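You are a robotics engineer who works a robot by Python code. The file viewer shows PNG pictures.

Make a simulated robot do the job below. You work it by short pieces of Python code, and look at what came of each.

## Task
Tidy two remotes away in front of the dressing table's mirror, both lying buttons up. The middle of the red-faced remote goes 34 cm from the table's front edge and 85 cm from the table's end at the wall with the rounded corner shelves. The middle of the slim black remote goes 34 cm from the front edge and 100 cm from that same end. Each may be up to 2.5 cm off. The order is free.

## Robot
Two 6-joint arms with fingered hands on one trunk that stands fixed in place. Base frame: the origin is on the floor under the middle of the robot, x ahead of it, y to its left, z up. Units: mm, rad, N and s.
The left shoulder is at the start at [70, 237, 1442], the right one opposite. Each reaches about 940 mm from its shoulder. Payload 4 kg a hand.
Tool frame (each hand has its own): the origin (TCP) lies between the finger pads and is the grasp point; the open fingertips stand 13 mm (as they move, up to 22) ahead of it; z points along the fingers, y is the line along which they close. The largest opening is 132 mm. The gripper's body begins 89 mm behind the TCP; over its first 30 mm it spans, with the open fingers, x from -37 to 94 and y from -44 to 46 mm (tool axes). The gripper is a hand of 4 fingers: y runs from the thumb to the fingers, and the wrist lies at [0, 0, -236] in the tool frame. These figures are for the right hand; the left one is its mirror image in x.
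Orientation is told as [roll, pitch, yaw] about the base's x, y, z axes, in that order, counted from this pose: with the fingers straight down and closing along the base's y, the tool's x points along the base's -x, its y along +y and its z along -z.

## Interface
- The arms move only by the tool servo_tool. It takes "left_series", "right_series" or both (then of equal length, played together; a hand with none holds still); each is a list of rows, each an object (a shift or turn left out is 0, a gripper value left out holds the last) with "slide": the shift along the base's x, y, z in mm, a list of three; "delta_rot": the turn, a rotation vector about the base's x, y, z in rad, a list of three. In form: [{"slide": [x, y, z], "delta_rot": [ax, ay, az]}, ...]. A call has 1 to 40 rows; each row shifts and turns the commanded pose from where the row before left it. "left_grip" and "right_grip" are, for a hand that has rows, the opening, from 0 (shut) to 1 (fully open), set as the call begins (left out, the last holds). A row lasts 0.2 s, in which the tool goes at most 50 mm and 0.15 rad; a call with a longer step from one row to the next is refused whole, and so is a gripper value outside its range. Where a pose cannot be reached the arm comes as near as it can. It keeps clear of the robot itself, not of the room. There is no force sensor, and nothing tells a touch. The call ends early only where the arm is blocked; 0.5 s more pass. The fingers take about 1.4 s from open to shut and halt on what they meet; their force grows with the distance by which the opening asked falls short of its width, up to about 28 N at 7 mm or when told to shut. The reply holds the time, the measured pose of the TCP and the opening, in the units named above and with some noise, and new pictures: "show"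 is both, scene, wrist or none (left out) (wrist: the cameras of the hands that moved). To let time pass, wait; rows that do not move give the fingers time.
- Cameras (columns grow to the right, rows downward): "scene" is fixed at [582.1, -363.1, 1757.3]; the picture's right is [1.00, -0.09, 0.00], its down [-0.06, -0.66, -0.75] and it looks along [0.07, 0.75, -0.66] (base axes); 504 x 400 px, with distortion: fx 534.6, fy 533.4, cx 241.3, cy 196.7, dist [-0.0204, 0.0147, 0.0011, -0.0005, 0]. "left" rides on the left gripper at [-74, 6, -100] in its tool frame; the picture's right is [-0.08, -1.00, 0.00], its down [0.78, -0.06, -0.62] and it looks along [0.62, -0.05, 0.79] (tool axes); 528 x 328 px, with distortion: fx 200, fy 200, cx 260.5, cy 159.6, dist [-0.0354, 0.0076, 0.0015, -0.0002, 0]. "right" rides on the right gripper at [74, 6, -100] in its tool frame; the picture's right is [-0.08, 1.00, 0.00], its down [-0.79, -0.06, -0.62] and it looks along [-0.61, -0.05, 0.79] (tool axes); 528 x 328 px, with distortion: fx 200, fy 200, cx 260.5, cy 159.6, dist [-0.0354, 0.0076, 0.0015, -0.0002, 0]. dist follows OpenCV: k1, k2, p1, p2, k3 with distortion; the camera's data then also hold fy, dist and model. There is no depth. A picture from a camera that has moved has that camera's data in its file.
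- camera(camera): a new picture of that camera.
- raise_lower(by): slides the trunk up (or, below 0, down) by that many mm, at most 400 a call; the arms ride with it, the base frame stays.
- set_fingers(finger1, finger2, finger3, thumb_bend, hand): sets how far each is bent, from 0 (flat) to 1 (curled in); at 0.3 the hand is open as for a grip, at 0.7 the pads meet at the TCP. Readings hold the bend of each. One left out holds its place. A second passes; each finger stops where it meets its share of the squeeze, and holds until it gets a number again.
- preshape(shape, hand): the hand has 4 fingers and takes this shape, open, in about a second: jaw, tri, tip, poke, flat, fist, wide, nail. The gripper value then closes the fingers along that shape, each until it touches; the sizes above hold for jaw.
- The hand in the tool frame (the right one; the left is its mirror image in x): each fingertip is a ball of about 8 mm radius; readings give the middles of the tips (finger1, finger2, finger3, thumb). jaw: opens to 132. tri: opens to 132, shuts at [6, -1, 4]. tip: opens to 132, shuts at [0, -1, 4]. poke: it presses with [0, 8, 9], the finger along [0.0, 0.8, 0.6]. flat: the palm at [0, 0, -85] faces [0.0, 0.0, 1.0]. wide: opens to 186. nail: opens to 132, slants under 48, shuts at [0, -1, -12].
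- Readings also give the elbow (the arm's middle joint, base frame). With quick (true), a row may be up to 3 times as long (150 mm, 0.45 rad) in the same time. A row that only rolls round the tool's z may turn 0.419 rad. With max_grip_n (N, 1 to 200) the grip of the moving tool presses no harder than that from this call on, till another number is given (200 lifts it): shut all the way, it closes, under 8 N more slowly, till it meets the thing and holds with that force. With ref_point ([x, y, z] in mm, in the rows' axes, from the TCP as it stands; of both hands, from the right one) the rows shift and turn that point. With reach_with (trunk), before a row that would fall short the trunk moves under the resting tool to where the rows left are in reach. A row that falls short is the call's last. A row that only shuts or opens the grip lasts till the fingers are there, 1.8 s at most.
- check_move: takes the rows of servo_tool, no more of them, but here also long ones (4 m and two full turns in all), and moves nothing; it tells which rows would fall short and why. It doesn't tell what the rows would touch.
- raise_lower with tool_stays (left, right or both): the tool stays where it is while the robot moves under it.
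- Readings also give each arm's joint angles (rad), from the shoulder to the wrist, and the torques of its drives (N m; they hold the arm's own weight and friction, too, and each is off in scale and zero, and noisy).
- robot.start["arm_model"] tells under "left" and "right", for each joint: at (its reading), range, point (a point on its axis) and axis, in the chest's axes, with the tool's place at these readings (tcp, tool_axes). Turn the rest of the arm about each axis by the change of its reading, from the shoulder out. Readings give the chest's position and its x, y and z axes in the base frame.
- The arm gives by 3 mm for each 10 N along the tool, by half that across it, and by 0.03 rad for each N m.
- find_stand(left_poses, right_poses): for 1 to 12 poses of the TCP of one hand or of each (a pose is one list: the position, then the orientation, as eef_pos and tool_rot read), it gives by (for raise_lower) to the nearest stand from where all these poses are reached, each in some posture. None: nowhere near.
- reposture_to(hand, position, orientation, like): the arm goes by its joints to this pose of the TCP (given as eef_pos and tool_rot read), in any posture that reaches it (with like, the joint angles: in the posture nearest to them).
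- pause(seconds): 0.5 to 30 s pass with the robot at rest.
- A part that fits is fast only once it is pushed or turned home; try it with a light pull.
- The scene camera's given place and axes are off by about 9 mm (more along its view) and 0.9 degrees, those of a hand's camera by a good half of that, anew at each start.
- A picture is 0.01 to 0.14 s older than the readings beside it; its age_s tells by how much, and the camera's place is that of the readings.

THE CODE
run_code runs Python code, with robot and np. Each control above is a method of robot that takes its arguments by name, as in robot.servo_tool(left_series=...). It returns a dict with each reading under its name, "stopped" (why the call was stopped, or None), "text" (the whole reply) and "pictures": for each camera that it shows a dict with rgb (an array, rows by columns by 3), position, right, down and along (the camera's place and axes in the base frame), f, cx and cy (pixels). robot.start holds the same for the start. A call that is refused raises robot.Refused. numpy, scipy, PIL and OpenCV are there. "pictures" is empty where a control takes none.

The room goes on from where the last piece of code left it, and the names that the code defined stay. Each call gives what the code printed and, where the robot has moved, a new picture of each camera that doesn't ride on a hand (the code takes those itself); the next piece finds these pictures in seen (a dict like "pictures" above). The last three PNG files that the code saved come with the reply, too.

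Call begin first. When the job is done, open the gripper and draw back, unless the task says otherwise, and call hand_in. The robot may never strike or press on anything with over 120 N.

Request:
begin()

```text
The code runs in /workdir/runs/start0.
clock: 0.0
left_eef_pos: [344.6, 501.8, 963.7]
left_tool_rot: [-0.001, 0.001, 0.001]
left_opening: 131.8
left_shape: jaw
left_bend: [0.3, 0.3, 0.3, 0.3]
left_fingertips: [[-23.0, 74.8, 5.0], [0.1, 74.1, 4.5], [23.0, 73.7, 5.7], [0.1, -76.2, 4.3]]
left_joint angles: [-0.583, 1.384, 0.0, 1.92, 1.185, -1.087, 1.96]
left_joint torques: [5.32, 13.84, 0.16, 0.81, -0.01, 0.09, -0.01]
left_elbow: [59.6, 589.1, 1370.4]
right_eef_pos: [697.8, -236.0, 1110.1]
right_tool_rot: [-0.001, 0.0, -0.001]
right_opening: 132.0
right_shape: jaw
right_bend: [0.3, 0.3, 0.3, 0.3]
right_fingertips: [[23.6, 73.7, 5.9], [0.2, 74.6, 4.8], [-23.4, 74.9, 5.3], [0.0, -75.3, 4.1]]
right_joint angles: [0.906, 0.0, 0.0, 1.059, 0.0, -1.963, -1.571]
right_joint torques: [24.61, -0.28, 0.24, 9.96, 0.25, -0.21, 0.21]
right_elbow: [368.7, -235.8, 1244.2]
trunk travel left (down, up): [-925.0, 15.0]
chest position: [-0.4, 0.8, 1442.3]
chest axes: [[1.0, 0.0001, -0.0003], [-0.0001, 1.0, -0.0001], [0.0003, 0.0001, 1.0]]
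at 0 s; pictures: scene
```

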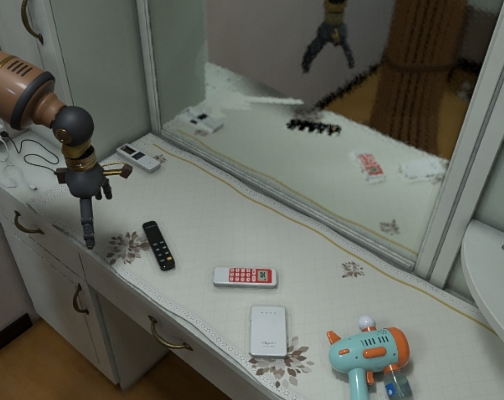

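```python
from PIL import Image
import cv2
print(robot.start.keys())
print(robot.start['arm_model'])
def save(p,name,s=2):
    im=Image.fromarray(p['rgb']); im=im.resize((im.width*s,im.height*s),Image.LANCZOS); im.save(name)
P={}
for c in ['scene','left','right']:
    r=robot.camera(camera=c)
    p=r['pictures'][c]; P[c]=p
    print(c,{k:v for k,v in p.items() if k!='rgb'})
    save(p,c+'.png',3 if c=='scene' else 2)
```

```text
dict_keys(['stopped', 'text', 'clock', 'left_eef_pos', 'left_tool_rot', 'left_opening', 'left_shape', 'left_bend', 'left_fingertips', 'left_joint angles', 'left_joint torques', 'left_elbow', 'right_eef_pos', 'right_tool_rot', 'right_opening', 'right_shape', 'right_bend', 'right_fingertips', 'right_joint angles', 'right_joint torques', 'right_elbow', 'trunk travel left (down, up)', 'chest position', 'chest axes', 'pictures', 'arm_model'])
{'left': {'at': [-0.58311, 1.3837, 0.0, 1.92004, 1.18455, -1.08821, 1.95948], 'range': [[-1.15192, 2.96706], [-0.40143, 2.56563], [0.0, 0.0], [0.03491, 2.51327], [-2.86234, 2.86234], [-2.00713, 2.00713], [-3.00197, 3.00197]], 'point': [[69.6, 163.6, 0.3], [69.6, 236.6, 0.3], [58.6, 342.2, -16.4], [59.0, 588.7, -72.5], [154.5, 580.8, -133.7], [344.9, 502.7, -241.5], [344.9, 502.7, -296.5]], 'axis': [[0.0, -1.0, -0.0001], [0.8349, 0.0001, -0.5503], [0.0, 0.0, 0.0], [-0.5407, -0.1859, -0.8204], [-0.8196, 0.3362, 0.464], [-0.3793, -0.9253, 0.0006], [0.0001, 0.0006, 1.0]], 'slides': [False, False, False, False, False, False, False], 'tcp': [344.9, 502.6, -477.8], 'tool_axes': [[-1.0, 0.0003, 0.0001], [0.0003, 1.0, -0.0006], [-0.0001, -0.0006, -1.0]]}, 'right': {'at': [0.90565, -0.00017, 0.0, 1.05889, -0.00035, -1.96437, -1.57097], 'range': [[-1.15192, 2.96706], [-0.40143, 2.56563], [0.0, 0.0], [0.03491, 2.51327], [-2.86234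, 2.86234], [-2.00713, 2.00713], [-3.00197, 3.00197]], 'point': [[69.6, -163.9, 0.3], [69.6, -236.9, 0.2], [154.2, -236.9, -66.1], [370.9, -236.8, -196.3], [483.8, -236.8, -183.2], [698.3, -236.8, -94.0], [698.4, -236.8, -149.0]], 'axis': [[0.0, -1.0, -0.0001], [-0.617, 0.0001, -0.787], [0.0, 0.0, 0.0], [0.0001, -1.0, -0.0002], [0.9234, 0.0, 0.3838], [0.0, -1.0, 0.0001], [0.0004, -0.0001, -1.0]], 'slides': [False, False, False, False, False, False, False], 'tcp': [698.4, -236.8, -330.4], 'tool_axes': [[-1.0, -0.0001, -0.0004], [-0.0001, 1.0, -0.0001], [0.0004, -0.0001, -1.0]]}}
scene {'position': array([ 582.1, -363.1, 1757.3]), 'right': array([ 0.9957, -0.0921,  0.    ]), 'down': array([-0.061 , -0.6598, -0.749 ]), 'along': array([ 0.069 ,  0.7458, -0.6626]), 'f': 534.6, 'cx': 241.3, 'cy': 196.7, 'fy': 533.4, 'dist': array([-0.0204,  0.0147,  0.0011, -0.0005,  0.    ]), 'model': 'radial', 'age_s': 0.074}
left {'position': array([ 418.6,  508.3, 1064.1]), 'right': array([ 7.650e-02, -9.971e-01,  5.000e-04]), 'down': array([-0.7845, -0.0599,  0.6173]), 'along': array([-0.6154, -0.0476, -0.7868]), 'f': 200.0, 'cx': 260.5, 'cy': 159.6, 'fy': 200.0, 'dist': array([-0.0354,  0.0076,  0.0015, -0.0002,  0.    ]), 'model': 'radial', 'age_s': 0.03}
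right {'position': array([ 625.4, -230.7, 1211.6]), 'right': array([ 7.880e-02,  9.969e-01, -8.000e-04]), 'down': array([ 0.7846, -0.0615,  0.6169]), 'along': array([ 0.6149, -0.0492, -0.787 ]), 'f': 200.0, 'cx': 260.5, 'cy': 159.6, 'fy': 200.0, 'dist': array([-0.0354,  0.0076,  0.0015, -0.0002,  0.    ]), 'model': 'radial', 'age_s': 0.039}
at 0 s; pictures: scene.png, left.png, right.png
```

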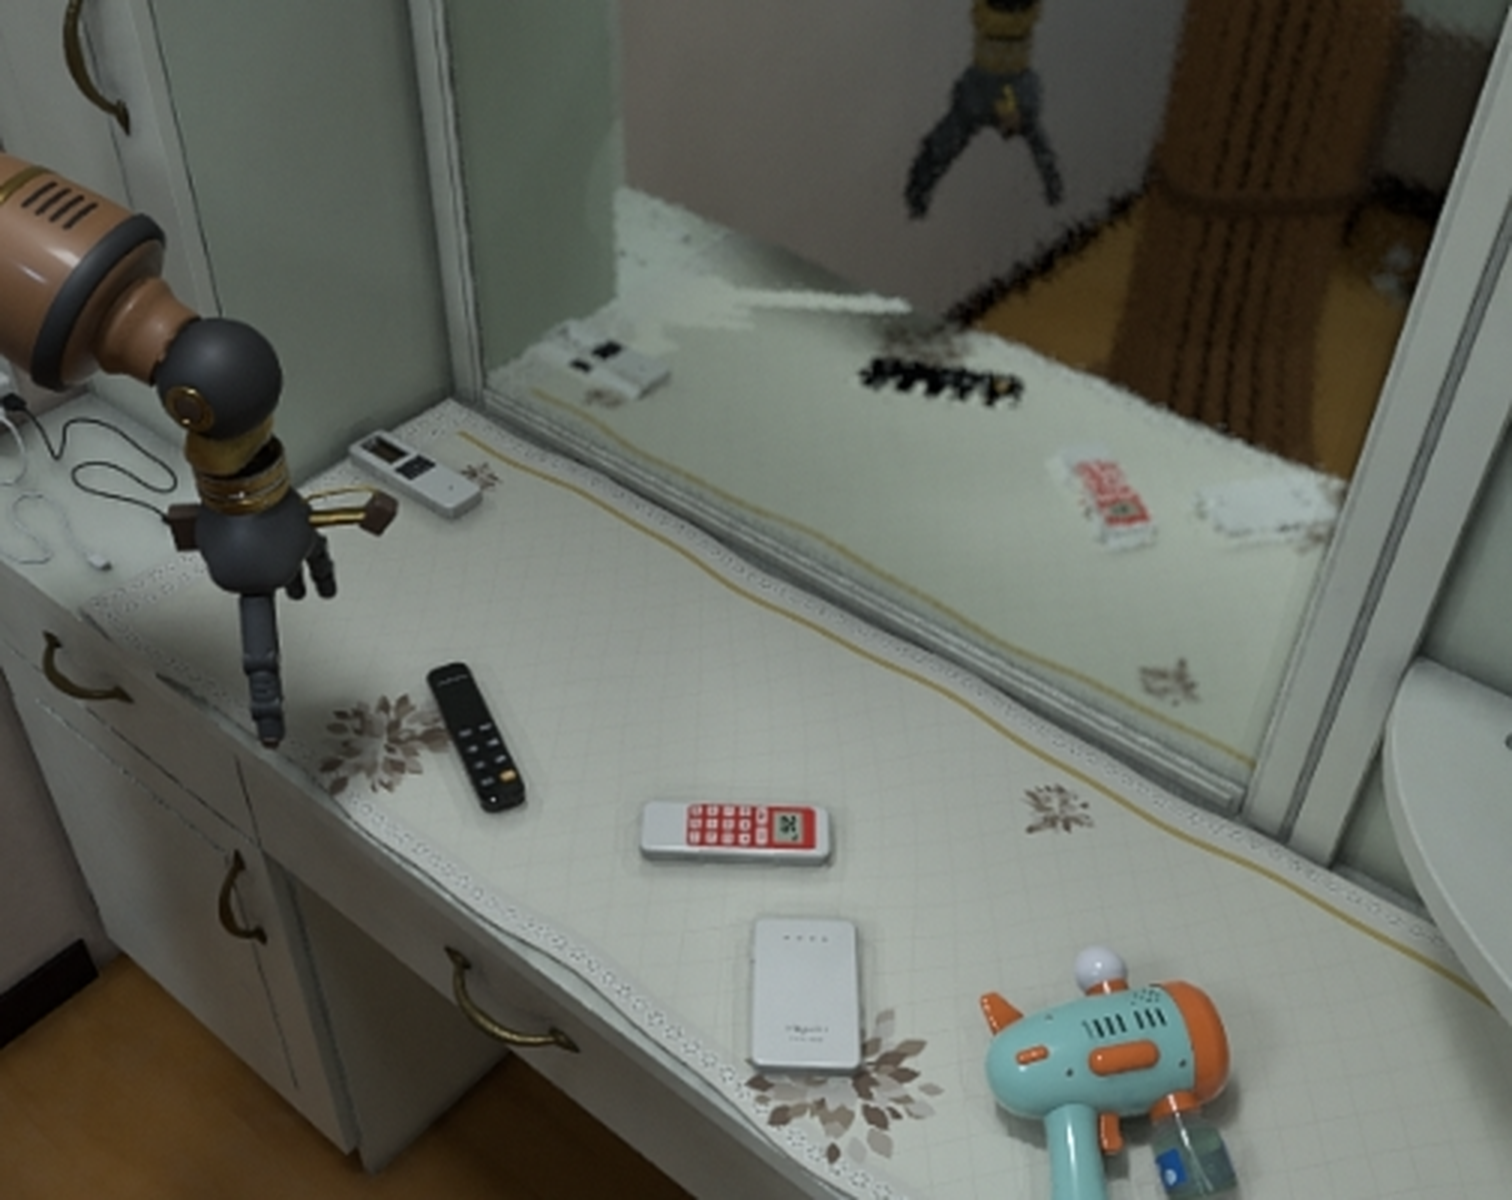

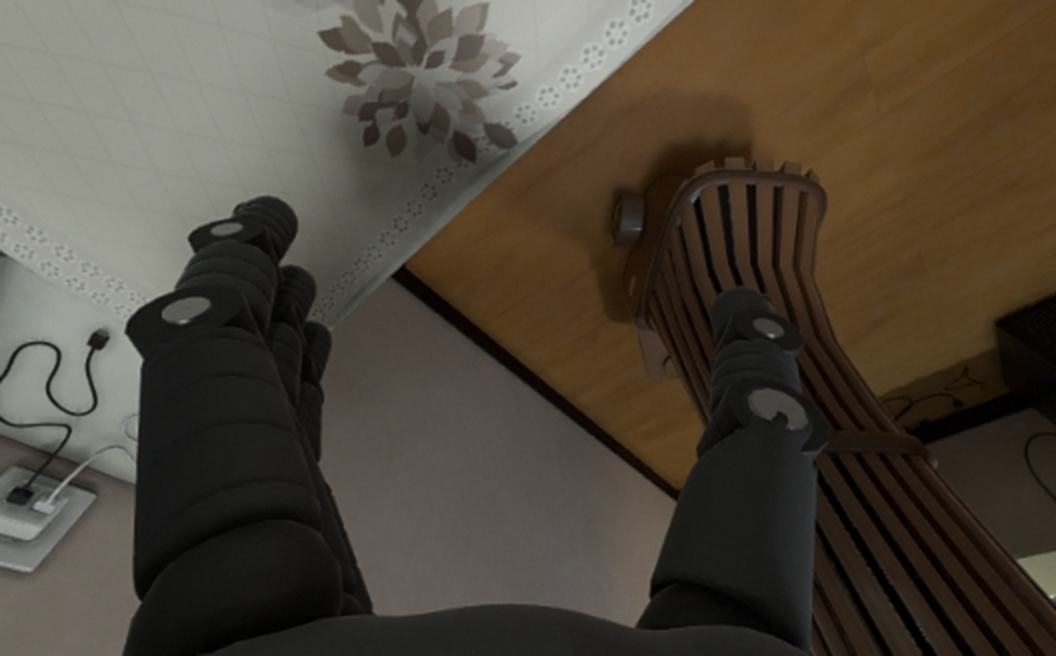

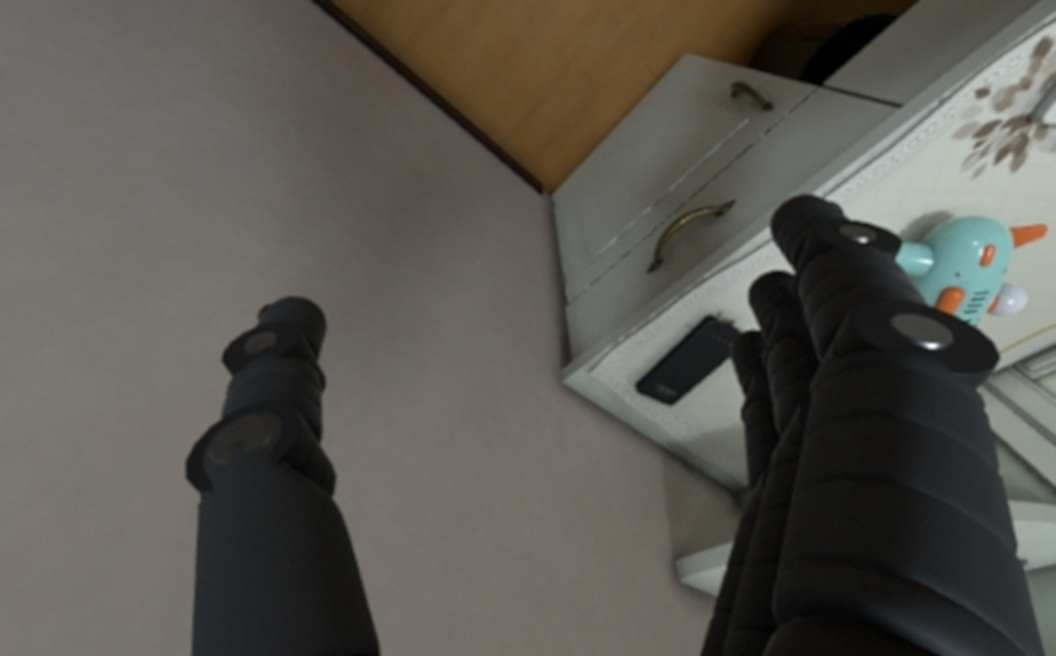

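```python
from scipy.spatial.transform import Rotation as Rot
def K(p): return np.array([[p['f'],0,p['cx']],[0,p.get('fy',p['f']),p['cy']],[0,0,1.]])
def Rc(p): return np.array([p['right'],p['down'],p['along']]).T
def ray(p,u,v):
    n=cv2.undistortPoints(np.array([[[u,v]]],float),K(p),np.array(p['dist']))[0,0]
    d=Rc(p)@np.array([n[0],n[1],1.]); return d/np.linalg.norm(d)
def onz(p,u,v,z):
    d=ray(p,u,v); t=(z-p['position'][2])/d[2]; return p['position']+t*d
def proj(p,X):
    X=np.atleast_2d(np.array(X,float)); Xc=(X-p['position'])@Rc(p)
    uv,_=cv2.projectPoints(Xc,np.zeros(3),np.zeros(3),K(p),np.array(p['dist'])); return uv[:,0]
def tri(obs):
    A=np.zeros((3,3));b=np.zeros(3)
    for p,u,v in obs:
        d=ray(p,u,v);M=np.eye(3)-np.outer(d,d);A+=M;b+=M@p['position']
    X=np.linalg.solve(A,b)
    return X,[np.round(proj(p,X)[0]-[u,v],1) for p,u,v in obs]
def s3(x): return (x+0.5)/3-0.5
def s2(x): return (x+0.5)/2-0.5
np.set_printoptions(precision=1,suppress=True)
S=P['scene'];L=P['left'];R=P['right']
print('flower L',tri([(S,s3(378),s3(742)),(L,s2(420),s2(75))]))
print('ball',tri([(S,s3(1101),s3(968)),(R,s2(1010),s2(298))]))
print('fin',tri([(S,s3(987),s3(995)),(R,s2(1046),s2(230))]))
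print('flower R',tri([(S,s3(845),s3(1085)),(R,s2(1030),s2(120))]))
print('usb',tri([(S,s3(12),s3(403)),(L,s2(20),s2(495))]))
print(proj(S,[[344.6,501.8-76,963.7-4],[344.6,501.8+74,963.7-5]])*3)
```

```text
flower L (array([382.6, 566.2, 788.8]), [array([ 0.7, -0. ]), array([0.2, 1.5])])
ball (array([870.4, 210.7, 912.4]), [array([-1.4, -0.5]), array([-1.6,  1. ])])
fin (array([797.7, 197. , 911.1]), [array([0.2, 0.1]), array([ 0.3, -0.2])])
flower R (array([710.8, 160.2, 880.5]), [array([3.5, 0.4]), array([ 4. , -4.5])])
usb (array([ 15.2, 969.8, 872.6]), [array([ 0., -0.]), array([ 0., -0.])])
[[273.8 723. ]
 [297.3 581.2]]
at 0 s; pictures: none, as the robot has not moved
```

```python
R0=np.diag([-1.,1,-1])
def rotm(rpy): return Rot.from_euler('xyz',rpy).as_matrix()@R0
def rpy(Rm): return Rot.from_matrix(Rm@R0.T).as_euler('xyz')
last=dict(robot.start)
def upd(r):
    for k,v in r.items():
        if k not in('pictures',): last[k]=v
    return r
def pose(h): return np.array(last[h+'_eef_pos'],float),rotm(last[h+'_tool_rot'])
def mkrows(p0,Ra,p1,Rb,step=35,ang=0.12):
    dp=np.array(p1,float)-p0; rv=Rot.from_matrix(Rb@Ra.T).as_rotvec()
    n=int(max(1,np.ceil(np.linalg.norm(dp)/step),np.ceil(np.linalg.norm(rv)/ang)))
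    return [{'slide':(dp/n).tolist(),'delta_rot':(rv/n).tolist()} for _ in range(n)]
def chk(h,p1,Rb=None,**k):
    p0,Ra=pose(h); Rb=Ra if Rb is None else Rb
    r=robot.check_move(**{h+'_series':mkrows(p0,Ra,p1,Rb,**k)}); print(r['text']); return r
def st(h):
    print(h,'pos',np.array(last[h+'_eef_pos']),'rot',last[h+'_tool_rot'],'open',last[h+'_opening'],'q',last[h+'_joint angles'],'elbow',last[h+'_elbow'],'chest',last['chest position'],'stopped',last['stopped'])
def mv(h,p1,Rb=None,step=35,ang=0.12,**kw):
    p0,Ra=pose(h); Rb=Ra if Rb is None else Rb
    rows=mkrows(p0,Ra,p1,Rb,step,ang)
    for i in range(0,len(rows),40):
        r=upd(robot.servo_tool(**{h+'_series':rows[i:i+40]},**kw))
        if r['stopped']: break
    st(h); return r
V=[]
def snap(c,name=None,s=2):
    r=robot.camera(camera=c); p=r['pictures'][c]; p['cam']=c
    if c!='scene':
        if c+'_eef_pos' in r: upd(r)
        p['tcp'],p['Rt']=pose(c)
    V.append(p); save(p,name or f'v{len(V)-1}.png',s); print('view',len(V)-1,c,p['position'],p['age_s']); return p
for c in ['scene','left','right']:
    P[c]['cam']=c
    if c!='scene': P[c]['tcp'],P[c]['Rt']=pose(c)
    V.append(P[c])
chk('left',[380,450,1080],rotm([0,0,-2.4]))
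```

```text
left hand would fall short: row 6, 8, 13 (row 6: the arm can't take that pose from this posture; short by 7.0 mm and 0.122 rad; the last pose is in reach with the trunk moved by -300.0 mm; with reach_with the robot looks for a place from which the rows are in reach)
left fingertips at the last pose, as now bent (base frame): [[414.0, 380.0, 1075.0], [431.0, 396.0, 1075.0], [448.0, 411.0, 1075.0], [330.0, 506.0, 1076.0]]
at 0 s; pictures: scene
```

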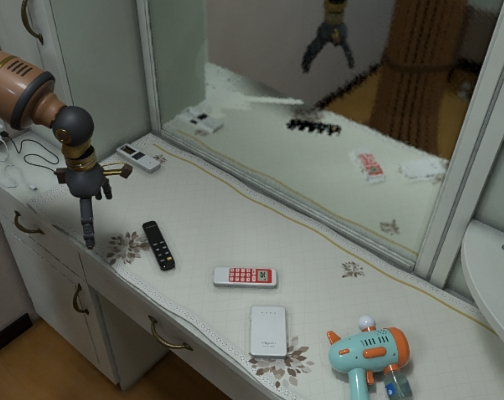

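```python
from scipy.optimize import least_squares
AM=robot.start['arm_model']
def fk(h,q,chest=None):
    m=AM[h]; Rm=np.eye(3); t=np.zeros(3); pts=[]
    for i in range(7):
        a=np.array(m['axis'][i]); pt=np.array(m['point'][i]); pts.append(Rm@pt+t)
        if np.linalg.norm(a)<.5: continue
        Ri=Rot.from_rotvec(a/np.linalg.norm(a)*(q[i]-m['at'][i])).as_matrix()
        t=Rm@(pt-Ri@pt)+t; Rm=Rm@Ri
    c=np.array(last['chest position']) if chest is None else np.array([0,0,chest])
    return Rm@np.array(m['tcp'])+t+c, Rm@np.array(m['tool_axes']).T, np.array(pts)+c
idx=[0,1,3,4,5,6]
def ik(h,p,Rm,q0=None,chest=None):
    q0=np.array(last[h+'_joint angles'] if q0 is None else q0,float)
    rg=np.array(AM[h]['range'])[idx]
    def f(x):
        q=np.zeros(7);q[idx]=x; a,b,_=fk(h,q,chest)
        return np.r_[a-p,300*Rot.from_matrix(b@Rm.T).as_rotvec()]
    s=least_squares(f,np.clip(q0[idx],rg[:,0]+1e-3,rg[:,1]-1e-3),bounds=(rg[:,0],rg[:,1]))
    q=np.zeros(7);q[idx]=s.x
    return q,np.linalg.norm(s.fun)
def ikp(h,p,Rm,q0=None,chest=None):
    q,e=ik(h,np.array(p,float),Rm,q0,chest); pts=fk(h,q,chest)[2]
    print(h,np.array(p),'q',np.round(q,2).tolist(),'err %.1f'%e,'elbow',pts[3],'wrist',pts[5]); return q
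for ch in [1442,1350,1250,1150]:
    print('chest',ch)
    for p in [[344,502,964],[380,450,1080],[470,490,1050],[470,490,850],[660,393,850],[689,648,850],[587,758,850],[587,758,950]]:
        ikp('left',p,rotm([0,0,-2.4]),chest=ch)
```

```text
chest 1442
left [344 502 964] q [-0.86, 1.75, 0.0, 1.92, 1.34, -0.72, -0.29] err 0.0 elbow [ 138.7  589.1 1461. ] wrist [ 344.   502.  1200.3]
left [ 380  450 1080] q [-0.38, 1.57, 0.0, 2.11, 1.37, -1.25, -0.26] err 5.2 elbow [  98.6  594.9 1430.7] wrist [ 385.7  447.1 1314.9]
left [ 470  490 1050] q [-0.89, 2.27, 0.0, 1.74, 2.08, -0.58, -0.59] err 0.0 elbow [ 268.5  510.8 1563.2] wrist [ 470.   490.  1286.3]
left [470 490 850] q [-1.15, 2.24, 0.0, 1.73, 1.81, -0.26, -0.37] err 110.7 elbow [ 285.5  517.5 1504.3] wrist [ 411.2  498.8 1185.7]
left [660 393 850] q [0.94, 0.22, 0.0, 0.18, 0.15, -1.13, -1.07] err 3.5 elbow [ 369.8  316.1 1260.8] wrist [ 656.2  392.  1087.7]
left [689 648 850] q [-1.15, 2.33, 0.0, 1.34, 2.54, -0.36, -1.09] err 229.2 elbow [ 307.4  496.7 1514.1] wrist [ 508.6  576.5 1248. ]
left [587 758 850] q [-1.15, 2.09, 0.0, 1.26, 2.45, -0.4, -1.25] err 203.7 elbow [ 245.3  547.3 1486.5] wrist [ 435.1  664.3 1225.7]
left [587 758 950] q [-1.15, 2.16, 0.0, 1.13, 2.6, -0.56, -1.36] err 137.2 elbow [ 264.7  534.2 1495.1] wrist [ 473.8  679.3 1265.1]
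chest 1350
left [344 502 964] q [-0.48, 1.57, 0.0, 1.98, 1.37, -1.21, -0.37] err 37.9 elbow [  97.4  594.9 1336. ] wrist [ 386.2  486.1 1186.3]
left [ 380  450 1080] q [-0.11, 1.57, 0.0, 2.14, 1.52, -1.52, -0.26] err 21.1 elbow [ 100.7  594.9 1347.1] wrist [ 403.8  437.6 1314.5]
left [ 470  490 1050] q [-0.58, 2.15, 0.0, 1.82, 1.98, -0.87, -0.55] err 0.0 elbow [ 203.7  536.1 1497.6] wrist [ 470.   490.  1286.3]
left [470 490 850] q [-1.15, 2.35, 0.0, 1.66, 2.16, -0.33, -0.63] err 28.5 elbow [ 313.3  490.5 1424.7] wrist [ 452.5  490.  1111.2]
left [660 393 850] q [0.73, 0.26, 0.0, 0.83, 0.19, -1.58, -1.0] err 0.0 elbow [ 324.2  328.3 1113.3] wrist [ 660.   393.  1086.3]
left [689 648 850] q [-1.15, 2.38, 0.0, 1.22, 2.67, -0.49, -1.18] err 165.5 elbow [ 320.3  482.6 1427.9] wrist [ 543.5  582.7 1187.3]
left [587 758 850] q [-1.15, 2.16, 0.0, 1.14, 2.59, -0.55, -1.35] err 142.1 elbow [ 263.2  535.2 1402.4] wrist [ 470.6  677.9 1169.3]
left [587 758 950] q [-1.15, 2.22, 0.0, 0.96, 2.71, -0.77, -1.43] err 87.7 elbow [ 280.2  522.  1410. ] wrist [ 509.   698.  1224.5]
chest 1250
left [344 502 964] q [-0.17, 1.57, 0.0, 2.02, 1.51, -1.54, -0.37] err 61.8 elbow [ 100.4  594.9 1245.1] wrist [ 416.9  474.2 1190.7]
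left [ 380  450 1080] q [0.2, 1.57, 0.0, 2.13, 1.68, -1.78, -0.26] err 17.7 elbow [ 100.2  594.9 1256.8] wrist [ 399.8  439.7 1318.7]
left [ 470  490 1050] q [-0.32, 2.13, 0.0, 1.84, 2.04, -1.12, -0.58] err 0.0 elbow [ 158.8  540.  1421.7] wrist [ 470.   490.  1286.3]
left [470 490 850] q [-0.92, 2.28, 0.0, 1.73, 2.09, -0.56, -0.6] err 0.0 elbow [ 274.5  507.9 1367.7] wrist [ 470.   490.  1086.3]
left [660 393 850] q [-1.05, 2.57, 0.0, 1.49, 2.86, -0.46, -1.11] err 101.5 elbow [ 345.8  431.8 1372.8] wrist [ 557.3  464.3 1104.7]
left [689 648 850] q [-1.15, 2.44, 0.0, 1.05, 2.78, -0.7, -1.25] err 107.9 elbow [ 332.1  468.1 1333.1] wrist [ 583.3  594.7 1136.7]
left [587 758 850] q [-1.15, 2.22, 0.0, 0.96, 2.71, -0.77, -1.43] err 87.7 elbow [ 280.2  522.  1310. ] wrist [ 509.   698.  1124.5]
left [587 758 950] q [-1.15, 2.27, 0.0, 0.74, 2.79, -1.04, -1.5] err 50.3 elbow [ 294.2  509.7 1316.2] wrist [ 540.2  718.3 1199.2]
chest 1150
left [344 502 964] q [0.16, 1.57, 0.0, 2.02, 1.65, -1.84, -0.37] err 62.3 elbow [ 100.4  594.9 1155.3] wrist [ 417.5  474.  1205.7]
left [ 380  450 1080] q [0.31, 1.86, 0.0, 2.07, 1.97, -1.71, -0.35] err 0.0 elbow [  68.2  580.2 1256.7] wrist [ 380.   450.  1316.3]
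left [ 470  490 1050] q [-0.17, 2.24, 0.0, 1.77, 2.2, -1.29, -0.67] err 0.0 elbow [ 137.1  517.7 1364.3] wrist [ 470.   490.  1286.3]
left [470 490 850] q [-0.58, 2.15, 0.0, 1.82, 1.98, -0.87, -0.55] err 0.0 elbow [ 203.7  536.1 1297.6] wrist [ 470.   490.  1086.3]
left [660 393 850] q [-0.88, 2.57, 0.0, 1.49, 2.82, -0.64, -1.05] err 87.6 elbow [ 321.1  431.7 1317.9] wrist [ 574.7  464.  1089.1]
left [689 648 850] q [-1.15, 2.49, 0.0, 0.84, 2.85, -0.96, -1.31] err 66.8 elbow [ 341.6  455.3 1237.3] wrist [ 618.6  608.9 1105.6]
left [587 758 850] q [-1.15, 2.27, 0.0, 0.74, 2.79, -1.04, -1.5] err 50.3 elbow [ 294.2  509.7 1216.2] wrist [ 540.2  718.3 1099.2]
left [587 758 950] q [-1.15, 2.32, 0.0, 0.49, 2.83, -1.32, -1.55] err 32.5 elbow [ 305.6  498.6 1221.3] wrist [ 556.7  730.  1188.3]
at 0 s; pictures: none, as the robot has not moved
```

```python
rng=np.random.default_rng(0)
def ikall(h,p,Rm,chest=None,n=14,pr=True):
    rg=np.array(AM[h]['range']); sols=[]
    for _ in range(n):
        q0=rng.uniform(rg[:,0],rg[:,1]+1e-9); q,e=ik(h,np.array(p,float),Rm,q0,chest)
        if e<1 and not any(np.abs(q-s).max()<.05 for s in sols): sols.append(q)
    if pr:
        print(p,len(sols))
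        for q in sols: print('    ',np.round(q,2).tolist(),'elbow',fk(h,q,chest)[2][3])
    return sols
for ch in [1442,1300,1200]:
    print('chest',ch)
    for p in [[470,490,1050],[470,490,850],[660,393,850],[689,648,850],[587,758,850],[587,758,950]]:
        ikall('left',p,rotm([0,0,-2.4]),chest=ch)
```

```text
chest 1442
[470, 490, 1050] 4
     [0.15, 0.87, 0.0, 1.74, 0.9, -1.83, -0.69] elbow [ 134.3  510.9 1218.8]
     [-0.89, 2.27, 0.0, 1.74, -1.06, 0.58, 2.55] elbow [ 268.5  510.9 1563.2]
     [0.15, 0.87, 0.0, 1.74, -2.24, 1.83, 2.45] elbow [ 134.3  511.  1218.8]
     [-0.89, 2.27, 0.0, 1.74, 2.08, -0.58, -0.59] elbow [ 268.5  510.8 1563.2]
[470, 490, 850] 2
     [0.12, 0.56, 0.0, 1.31, 0.56, -1.48, -0.97] elbow [ 137.9  427.5 1145.2]
     [0.12, 0.56, 0.0, 1.31, -2.58, 1.48, 2.18] elbow [ 137.9  427.6 1145.2]
[660, 393, 850] 0
[689, 648, 850] 0
[587, 758, 850] 0
[587, 758, 950] 0
chest 1300
[470, 490, 1050] 2
     [-0.44, 2.12, 0.0, 1.84, -1.15, 1.01, 2.58] elbow [ 177.3  541.6 1457.7]
     [-0.44, 2.12, 0.0, 1.84, 1.99, -1.01, -0.56] elbow [ 177.4  541.5 1457.7]
[470, 490, 850] 2
     [0.11, 0.78, 0.0, 1.65, 0.79, -1.74, -0.77] elbow [ 128.9  488.2 1050.2]
     [-1.09, 2.36, 0.0, 1.65, -0.91, 0.42, 2.46] elbow [ 310.5  488.2 1390. ]
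[660, 393, 850] 1
     [0.73, 0.28, 0.0, 0.98, 0.21, -1.72, -0.98] elbow [ 322.8  334.1 1064.1]
[689, 648, 850] 0
[587, 758, 850] 0
[587, 758, 950] 0
chest 1200
[470, 490, 1050] 2
     [-0.23, 2.17, 0.0, 1.81, -1.03, 1.21, 2.52] elbow [ 146.   531.8 1391.1]
     [-0.23, 2.17, 0.0, 1.81, 2.11, -1.21, -0.62] elbow [ 146.1  531.7 1391.2]
[470, 490, 850] 4
     [-0.75, 2.21, 0.0, 1.79, 2.02, -0.71, -0.56] elbow [ 237.3  524.5 1336. ]
     [0.19, 0.93, 0.0, 1.79, 0.98, -1.89, -0.65] elbow [140.6 524.6 996.8]
     [0.19, 0.93, 0.0, 1.79, -2.16, 1.89, 2.5] elbow [140.6 524.6 996.8]
     [-0.75, 2.21, 0.0, 1.79, -1.13, 0.71, 2.58] elbow [ 237.2  524.5 1335.9]
[660, 393, 850] 1
     [0.8, 0.3, 0.0, 1.15, 0.23, -1.96, -0.96] elbow [336.4 343.1 983.9]
[689, 648, 850] 0
[587, 758, 850] 0
[587, 758, 950] 0
at 0 s; pictures: none, as the robot has not moved
```

```python
def path_ik(h,p1,Rb,n=10,chest=None,p0=None,Ra=None,q=None):
    if p0 is None: p0,Ra=pose(h)
    rv=Rot.from_matrix(Rb@Ra.T).as_rotvec()
    for t in np.linspace(0,1,n+1)[1:]:
        q=ikp(h,p0+t*(np.array(p1)-p0),Rot.from_rotvec(rv*t).as_matrix()@Ra,q,chest)
    return q
path_ik('left',[470,430,1050],rotm([0,0,-2.4]),6)
r=chk('left',[470,430,1050],rotm([0,0,-2.4]))
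```

```text
left [365.5 489.8 978.1] q [-0.41, 1.22, 0.0, 1.93, 1.11, -1.31, 1.52] err 0.0 elbow [  49.2  573.8 1316.7] wrist [ 365.7  490.  1214.4]
left [386.4 477.9 992.5] q [-0.27, 1.1, 0.0, 1.92, 1.04, -1.47, 1.09] err 0.0 elbow [  56.4  556.9 1277.8] wrist [ 386.6  477.9 1228.8]
left [ 407.3  465.9 1006.9] q [-0.14, 0.99, 0.0, 1.91, 0.98, -1.62, 0.66] err 0.0 elbow [  72.   537.7 1244.7] wrist [ 407.5  465.9 1243.1]
left [ 428.2  453.9 1021.2] q [-0.03, 0.89, 0.0, 1.9, 0.91, -1.74, 0.23] err 0.0 elbow [  93.5  516.8 1217.4] wrist [ 428.3  453.9 1257.5]
left [ 449.1  442.  1035.6] q [0.07, 0.8, 0.0, 1.88, 0.84, -1.86, -0.2] err 0.0 elbow [ 118.7  494.7 1196.2] wrist [ 449.2  441.9 1271.9]
left [ 470.  430. 1050.] q [0.17, 0.71, 0.0, 1.85, 0.77, -1.95, -0.63] err 0.0 elbow [ 146.2  472.  1181. ] wrist [ 470.   430.  1286.3]
every row is in reach
left fingertips at the last pose, as now bent (base frame): [[504.0, 361.0, 1045.0], [521.0, 377.0, 1045.0], [538.0, 392.0, 1045.0], [420.0, 487.0, 1046.0]]
at 0 s; pictures: scene
```

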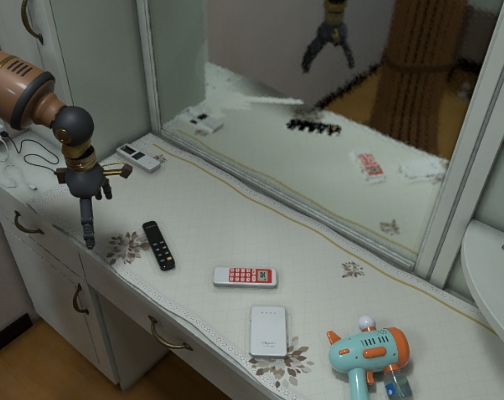

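```python
mv('left',[407,466,1020],rotm([0,0,-1.2])); robot.pause(seconds=0.5); snap('left')
mv('left',[470,430,1050],rotm([0,0,-2.4])); robot.pause(seconds=0.5); snap('left')
```

```text
left pos [ 408.8  466.6 1021.2] rot [-0.003, -0.004, -1.203] open 131.8 q [-0.147, 1.044, 0.0, 1.932, 1.031, -1.611, 0.679] elbow [75.0, 544.7, 1260.3] chest [-0.2, 0.6, 1442.3] stopped None
view 3 left [ 438.2  400.  1121.6] 0.042
left pos [ 469.5  429.2 1049.2] rot [0.003, 0.003, -2.399] open 131.8 q [0.161, 0.723, 0.0, 1.861, 0.777, -1.941, -0.623] elbow [144.4, 474.4, 1180.6] chest [-0.2, 0.7, 1442.3] stopped None
view 4 left [ 418.7  374.7 1149.2] 0.037
at 6 s; pictures: scene, v3.png, v4.png
```

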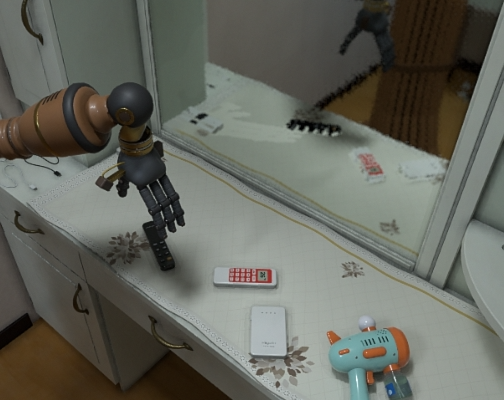

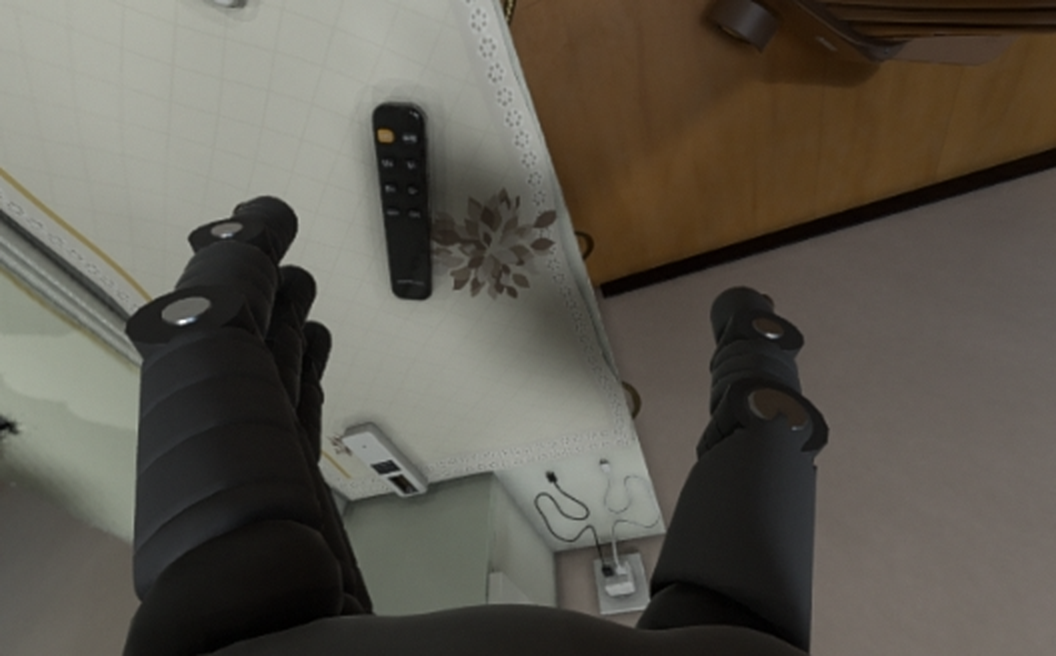

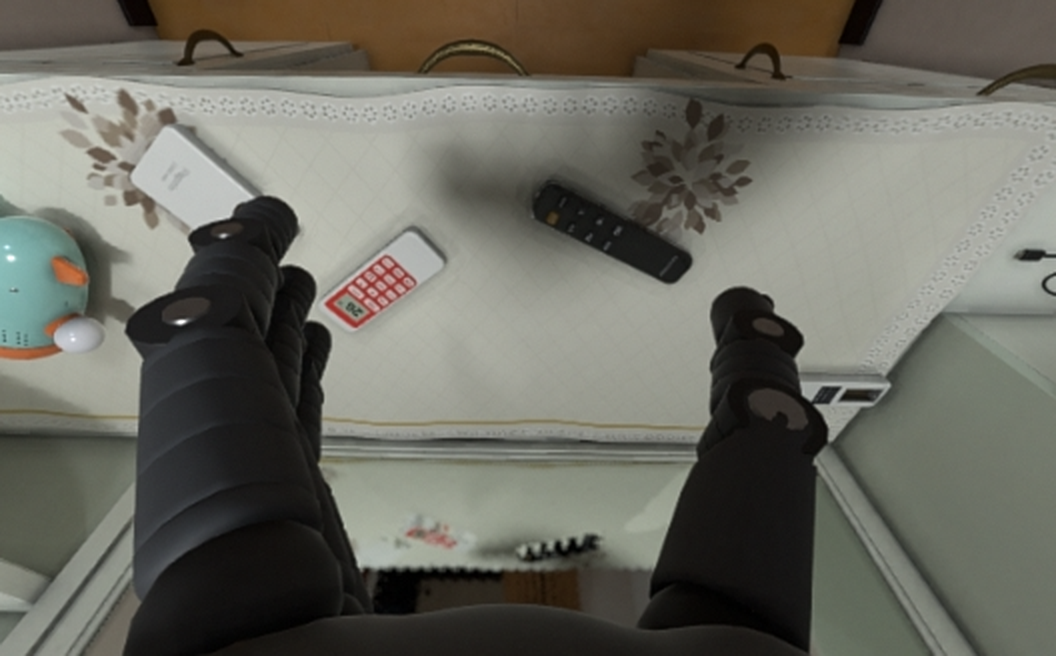

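```python
for tgt,R_ in [([520,380,1020],rotm([0,0,-3.1])),([540,330,1020],rotm([0,0,-3.9]))]:
    path_ik('left',tgt,R_,2)
    r=chk('left',tgt,R_)
    if 'every row' in r['text']:
        mv('left',tgt,R_); robot.pause(seconds=0.5); snap('left')
for tgt,y in [([700,-100,1100],-0.4),([700,-20,1050],-0.9),([720,-200,1000],0.3)]:
    ikp('right',tgt,rotm([0,0,y]))
```

```text
left [ 494.8  404.6 1034.6] q [0.24, 0.56, 0.0, 1.79, 0.6, -1.99, -1.05] err 0.0 elbow [ 172.2  427.2 1154.9] wrist [ 494.3  404.7 1270.9]
left [ 520.  380. 1020.] q [0.3, 0.43, 0.0, 1.7, 0.45, -2.0, -1.47] err 0.0 elbow [ 197.  386. 1141.] wrist [ 520.   380.  1256.3]
every row is in reach
left fingertips at the last pose, as now bent (base frame): [[499.0, 305.0, 1015.0], [522.0, 306.0, 1015.0], [545.0, 307.0, 1015.0], [516.0, 456.0, 1016.0]]
left pos [ 521.2  380.5 1019.9] rot [0.001, -0.004, -3.102] open 131.8 q [0.305, 0.431, 0.0, 1.703, 0.454, -1.998, -1.471] elbow [194.5, 384.1, 1142.7] chest [-0.4, 0.8, 1442.3] stopped None
view 5 left [ 447.6  370.7 1119.5] 0.022
left [ 530.6  355.2 1020. ] q [0.33, 0.35, 0.0, 1.69, 0.37, -2.01, -1.88] err 3.4 elbow [ 208.4  360.  1134.4] wrist [ 529.8  356.8 1254.2]
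left [ 540.  330. 1020.] q [0.35, 0.27, 0.0, 1.68, 0.29, -2.01, -2.3] err 7.1 elbow [ 217.4  333.9 1129.4] wrist [ 537.9  332.6 1251.7]
left hand would fall short: row 5 (row 5: joint 5 at its end (1 is at the shoulder); short by 5.0 mm and 0.052 rad; no clear posture reaches the last pose from here; it does with the tool turned by [0.192, -0.175, 0.0] rad about the base axes; with reach_with the robot looks for a place from which the rows are in reach)
left fingertips at the last pose, as now bent (base frame): [[471.0, 292.0, 1015.0], [487.0, 276.0, 1015.0], [504.0, 260.0, 1015.0], [590.0, 385.0, 1016.0]]
right [ 700 -100 1100] q [0.94, -0.23, 0.0, 0.93, -0.14, -1.88, -1.02] err 0.0 elbow [ 369.3 -153.2 1262.3] wrist [ 700.  -100.1 1336.4]
right [ 700  -20 1050] q [1.0, -0.34, 0.0, 0.63, -0.18, -1.66, -0.4] err 0.0 elbow [ 371.  -117.4 1286.9] wrist [ 700.   -20.1 1286.4]
right [ 720 -200 1000] q [0.95, -0.06, 0.0, 0.65, -0.03, -1.6, -1.83] err 0.0 elbow [ 378.1 -216.2 1259.3] wrist [ 720.  -200.  1236.4]
at 9 s; pictures: scene, v5.png
```

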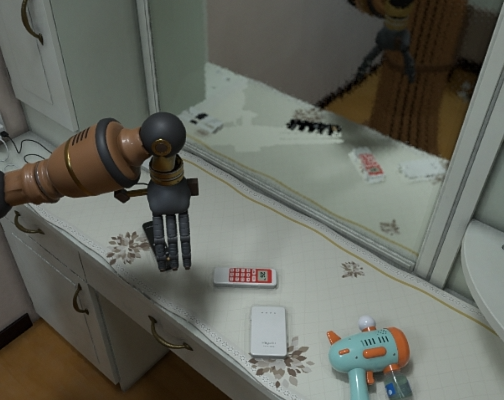

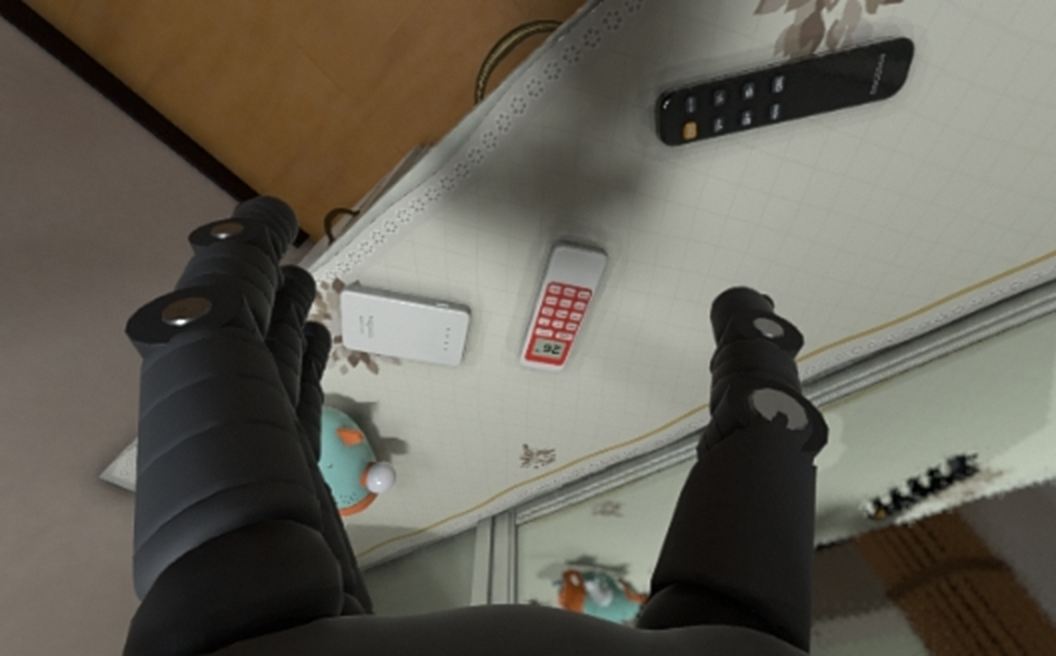

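```python
for tgt,y in [([700,-100,1100],0.0),([700,-20,1050],-0.6),([660,60,1040],0.5)]:
    R_=rotm([0,0,y])
    r=chk('right',tgt,R_)
    if 'every row' in r['text']:
        mv('right',tgt,R_); robot.pause(seconds=0.5); snap('right')
```

```text
every row is in reach
right fingertips at the last pose, as now bent (base frame): [[678.0, -27.0, 1096.0], [701.0, -27.0, 1096.0], [724.0, -27.0, 1096.0], [701.0, -176.0, 1097.0]]
right pos [ 701.9 -100.2 1101.2] rot [-0.001, 0.0, -0.001] open 132.0 q [0.944, -0.234, 0.0, 0.927, -0.145, -1.881, -1.424] elbow [371.0, -155.3, 1263.7] chest [0.8, -0.5, 1441.6] stopped None
view 6 right [ 627.7  -94.5 1201.6] 0.032
every row is in reach
right fingertips at the last pose, as now bent (base frame): [[722.0, 53.0, 1045.0], [741.0, 40.0, 1045.0], [760.0, 28.0, 1045.0], [657.0, -83.0, 1046.0]]
right pos [ 699.4  -21.8 1049.5] rot [0.0, 0.004, -0.598] open 132.0 q [0.997, -0.339, 0.0, 0.646, -0.18, -1.667, -0.703] elbow [371.9, -118.3, 1284.5] chest [0.9, -0.3, 1440.6] stopped None
view 7 right [ 641.3   26.2 1151.2] 0.05
right hand would fall short: row 2, 3, 4, 5, 6, 7, 8, 9, 10 (row 2: the arm would meet the robot's body; short by 9.0 mm and 0.105 rad; no clear posture reaches the last pose from here; with reach_with the robot looks for a place from which the rows are in reach)
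right fingertips at the last pose, as now bent (base frame): [[605.0, 115.0, 1036.0], [625.0, 126.0, 1036.0], [645.0, 137.0, 1036.0], [696.0, -5.0, 1037.0]]
at 12 s; pictures: scene, v6.png, v7.png
```

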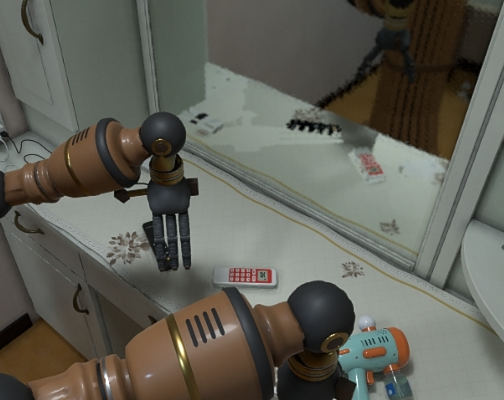

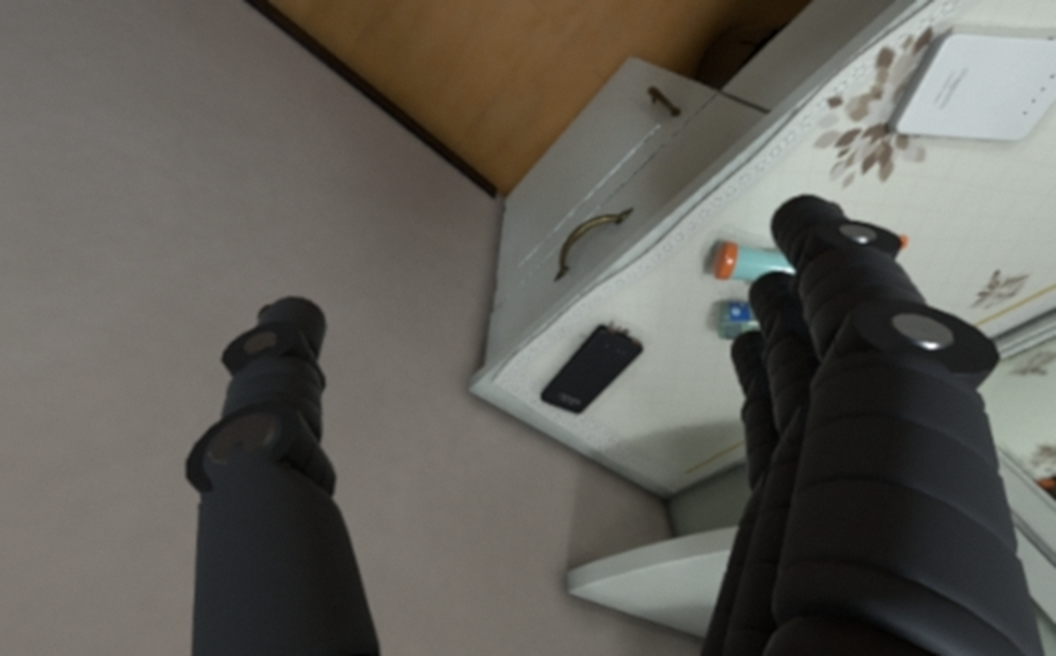

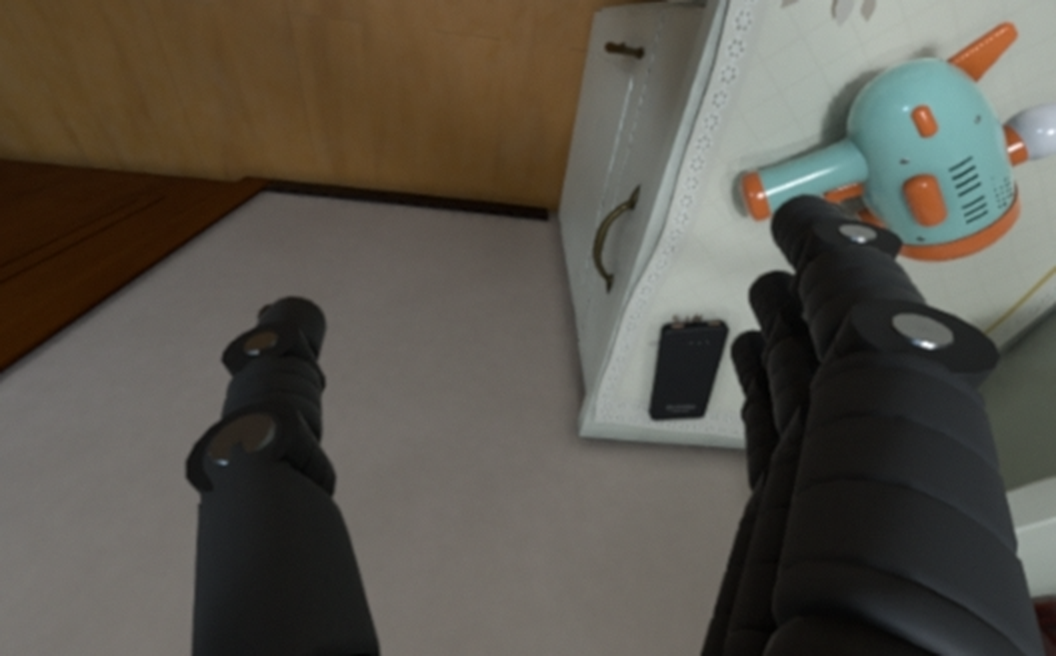

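```python
for tgt,y in [([710,-70,980],0.55),([715,-220,980],0.25)]:
    R_=rotm([0,0,y])
    r=chk('right',tgt,R_)
    if 'every row' in r['text']:
        mv('right',tgt,R_); robot.pause(seconds=0.5); snap('right')
```

```text
every row is in reach
right fingertips at the last pose, as now bent (base frame): [[652.0, -18.0, 975.0], [671.0, -6.0, 975.0], [691.0, 6.0, 975.0], [749.0, -133.0, 976.0]]
right pos [710.1 -68.9 979.8] rot [0.0, -0.002, 0.55] open 132.0 q [1.028, -0.246, 0.0, 0.407, -0.127, -1.447, -1.894] elbow [383.7, -149.5, 1292.8] chest [0.8, 0.0, 1440.6] stopped None
view 8 right [ 645.7 -102.7 1080. ] 0.035
every row is in reach
right fingertips at the last pose, as now bent (base frame): [[675.0, -154.0, 975.0], [697.0, -148.0, 975.0], [719.0, -142.0, 975.0], [734.0, -292.0, 976.0]]
right pos [ 716.  -218.3  980.6] rot [0.002, -0.006, 0.249] open 132.0 q [0.913, -0.026, 0.0, 0.656, -0.014, -1.566, -1.799] elbow [374.0, -227.8, 1248.1] chest [0.3, 0.6, 1442.3] stopped None
view 9 right [ 643.  -231.8 1081.1] 0.037
at 18 s; pictures: scene, v8.png, v9.png
```

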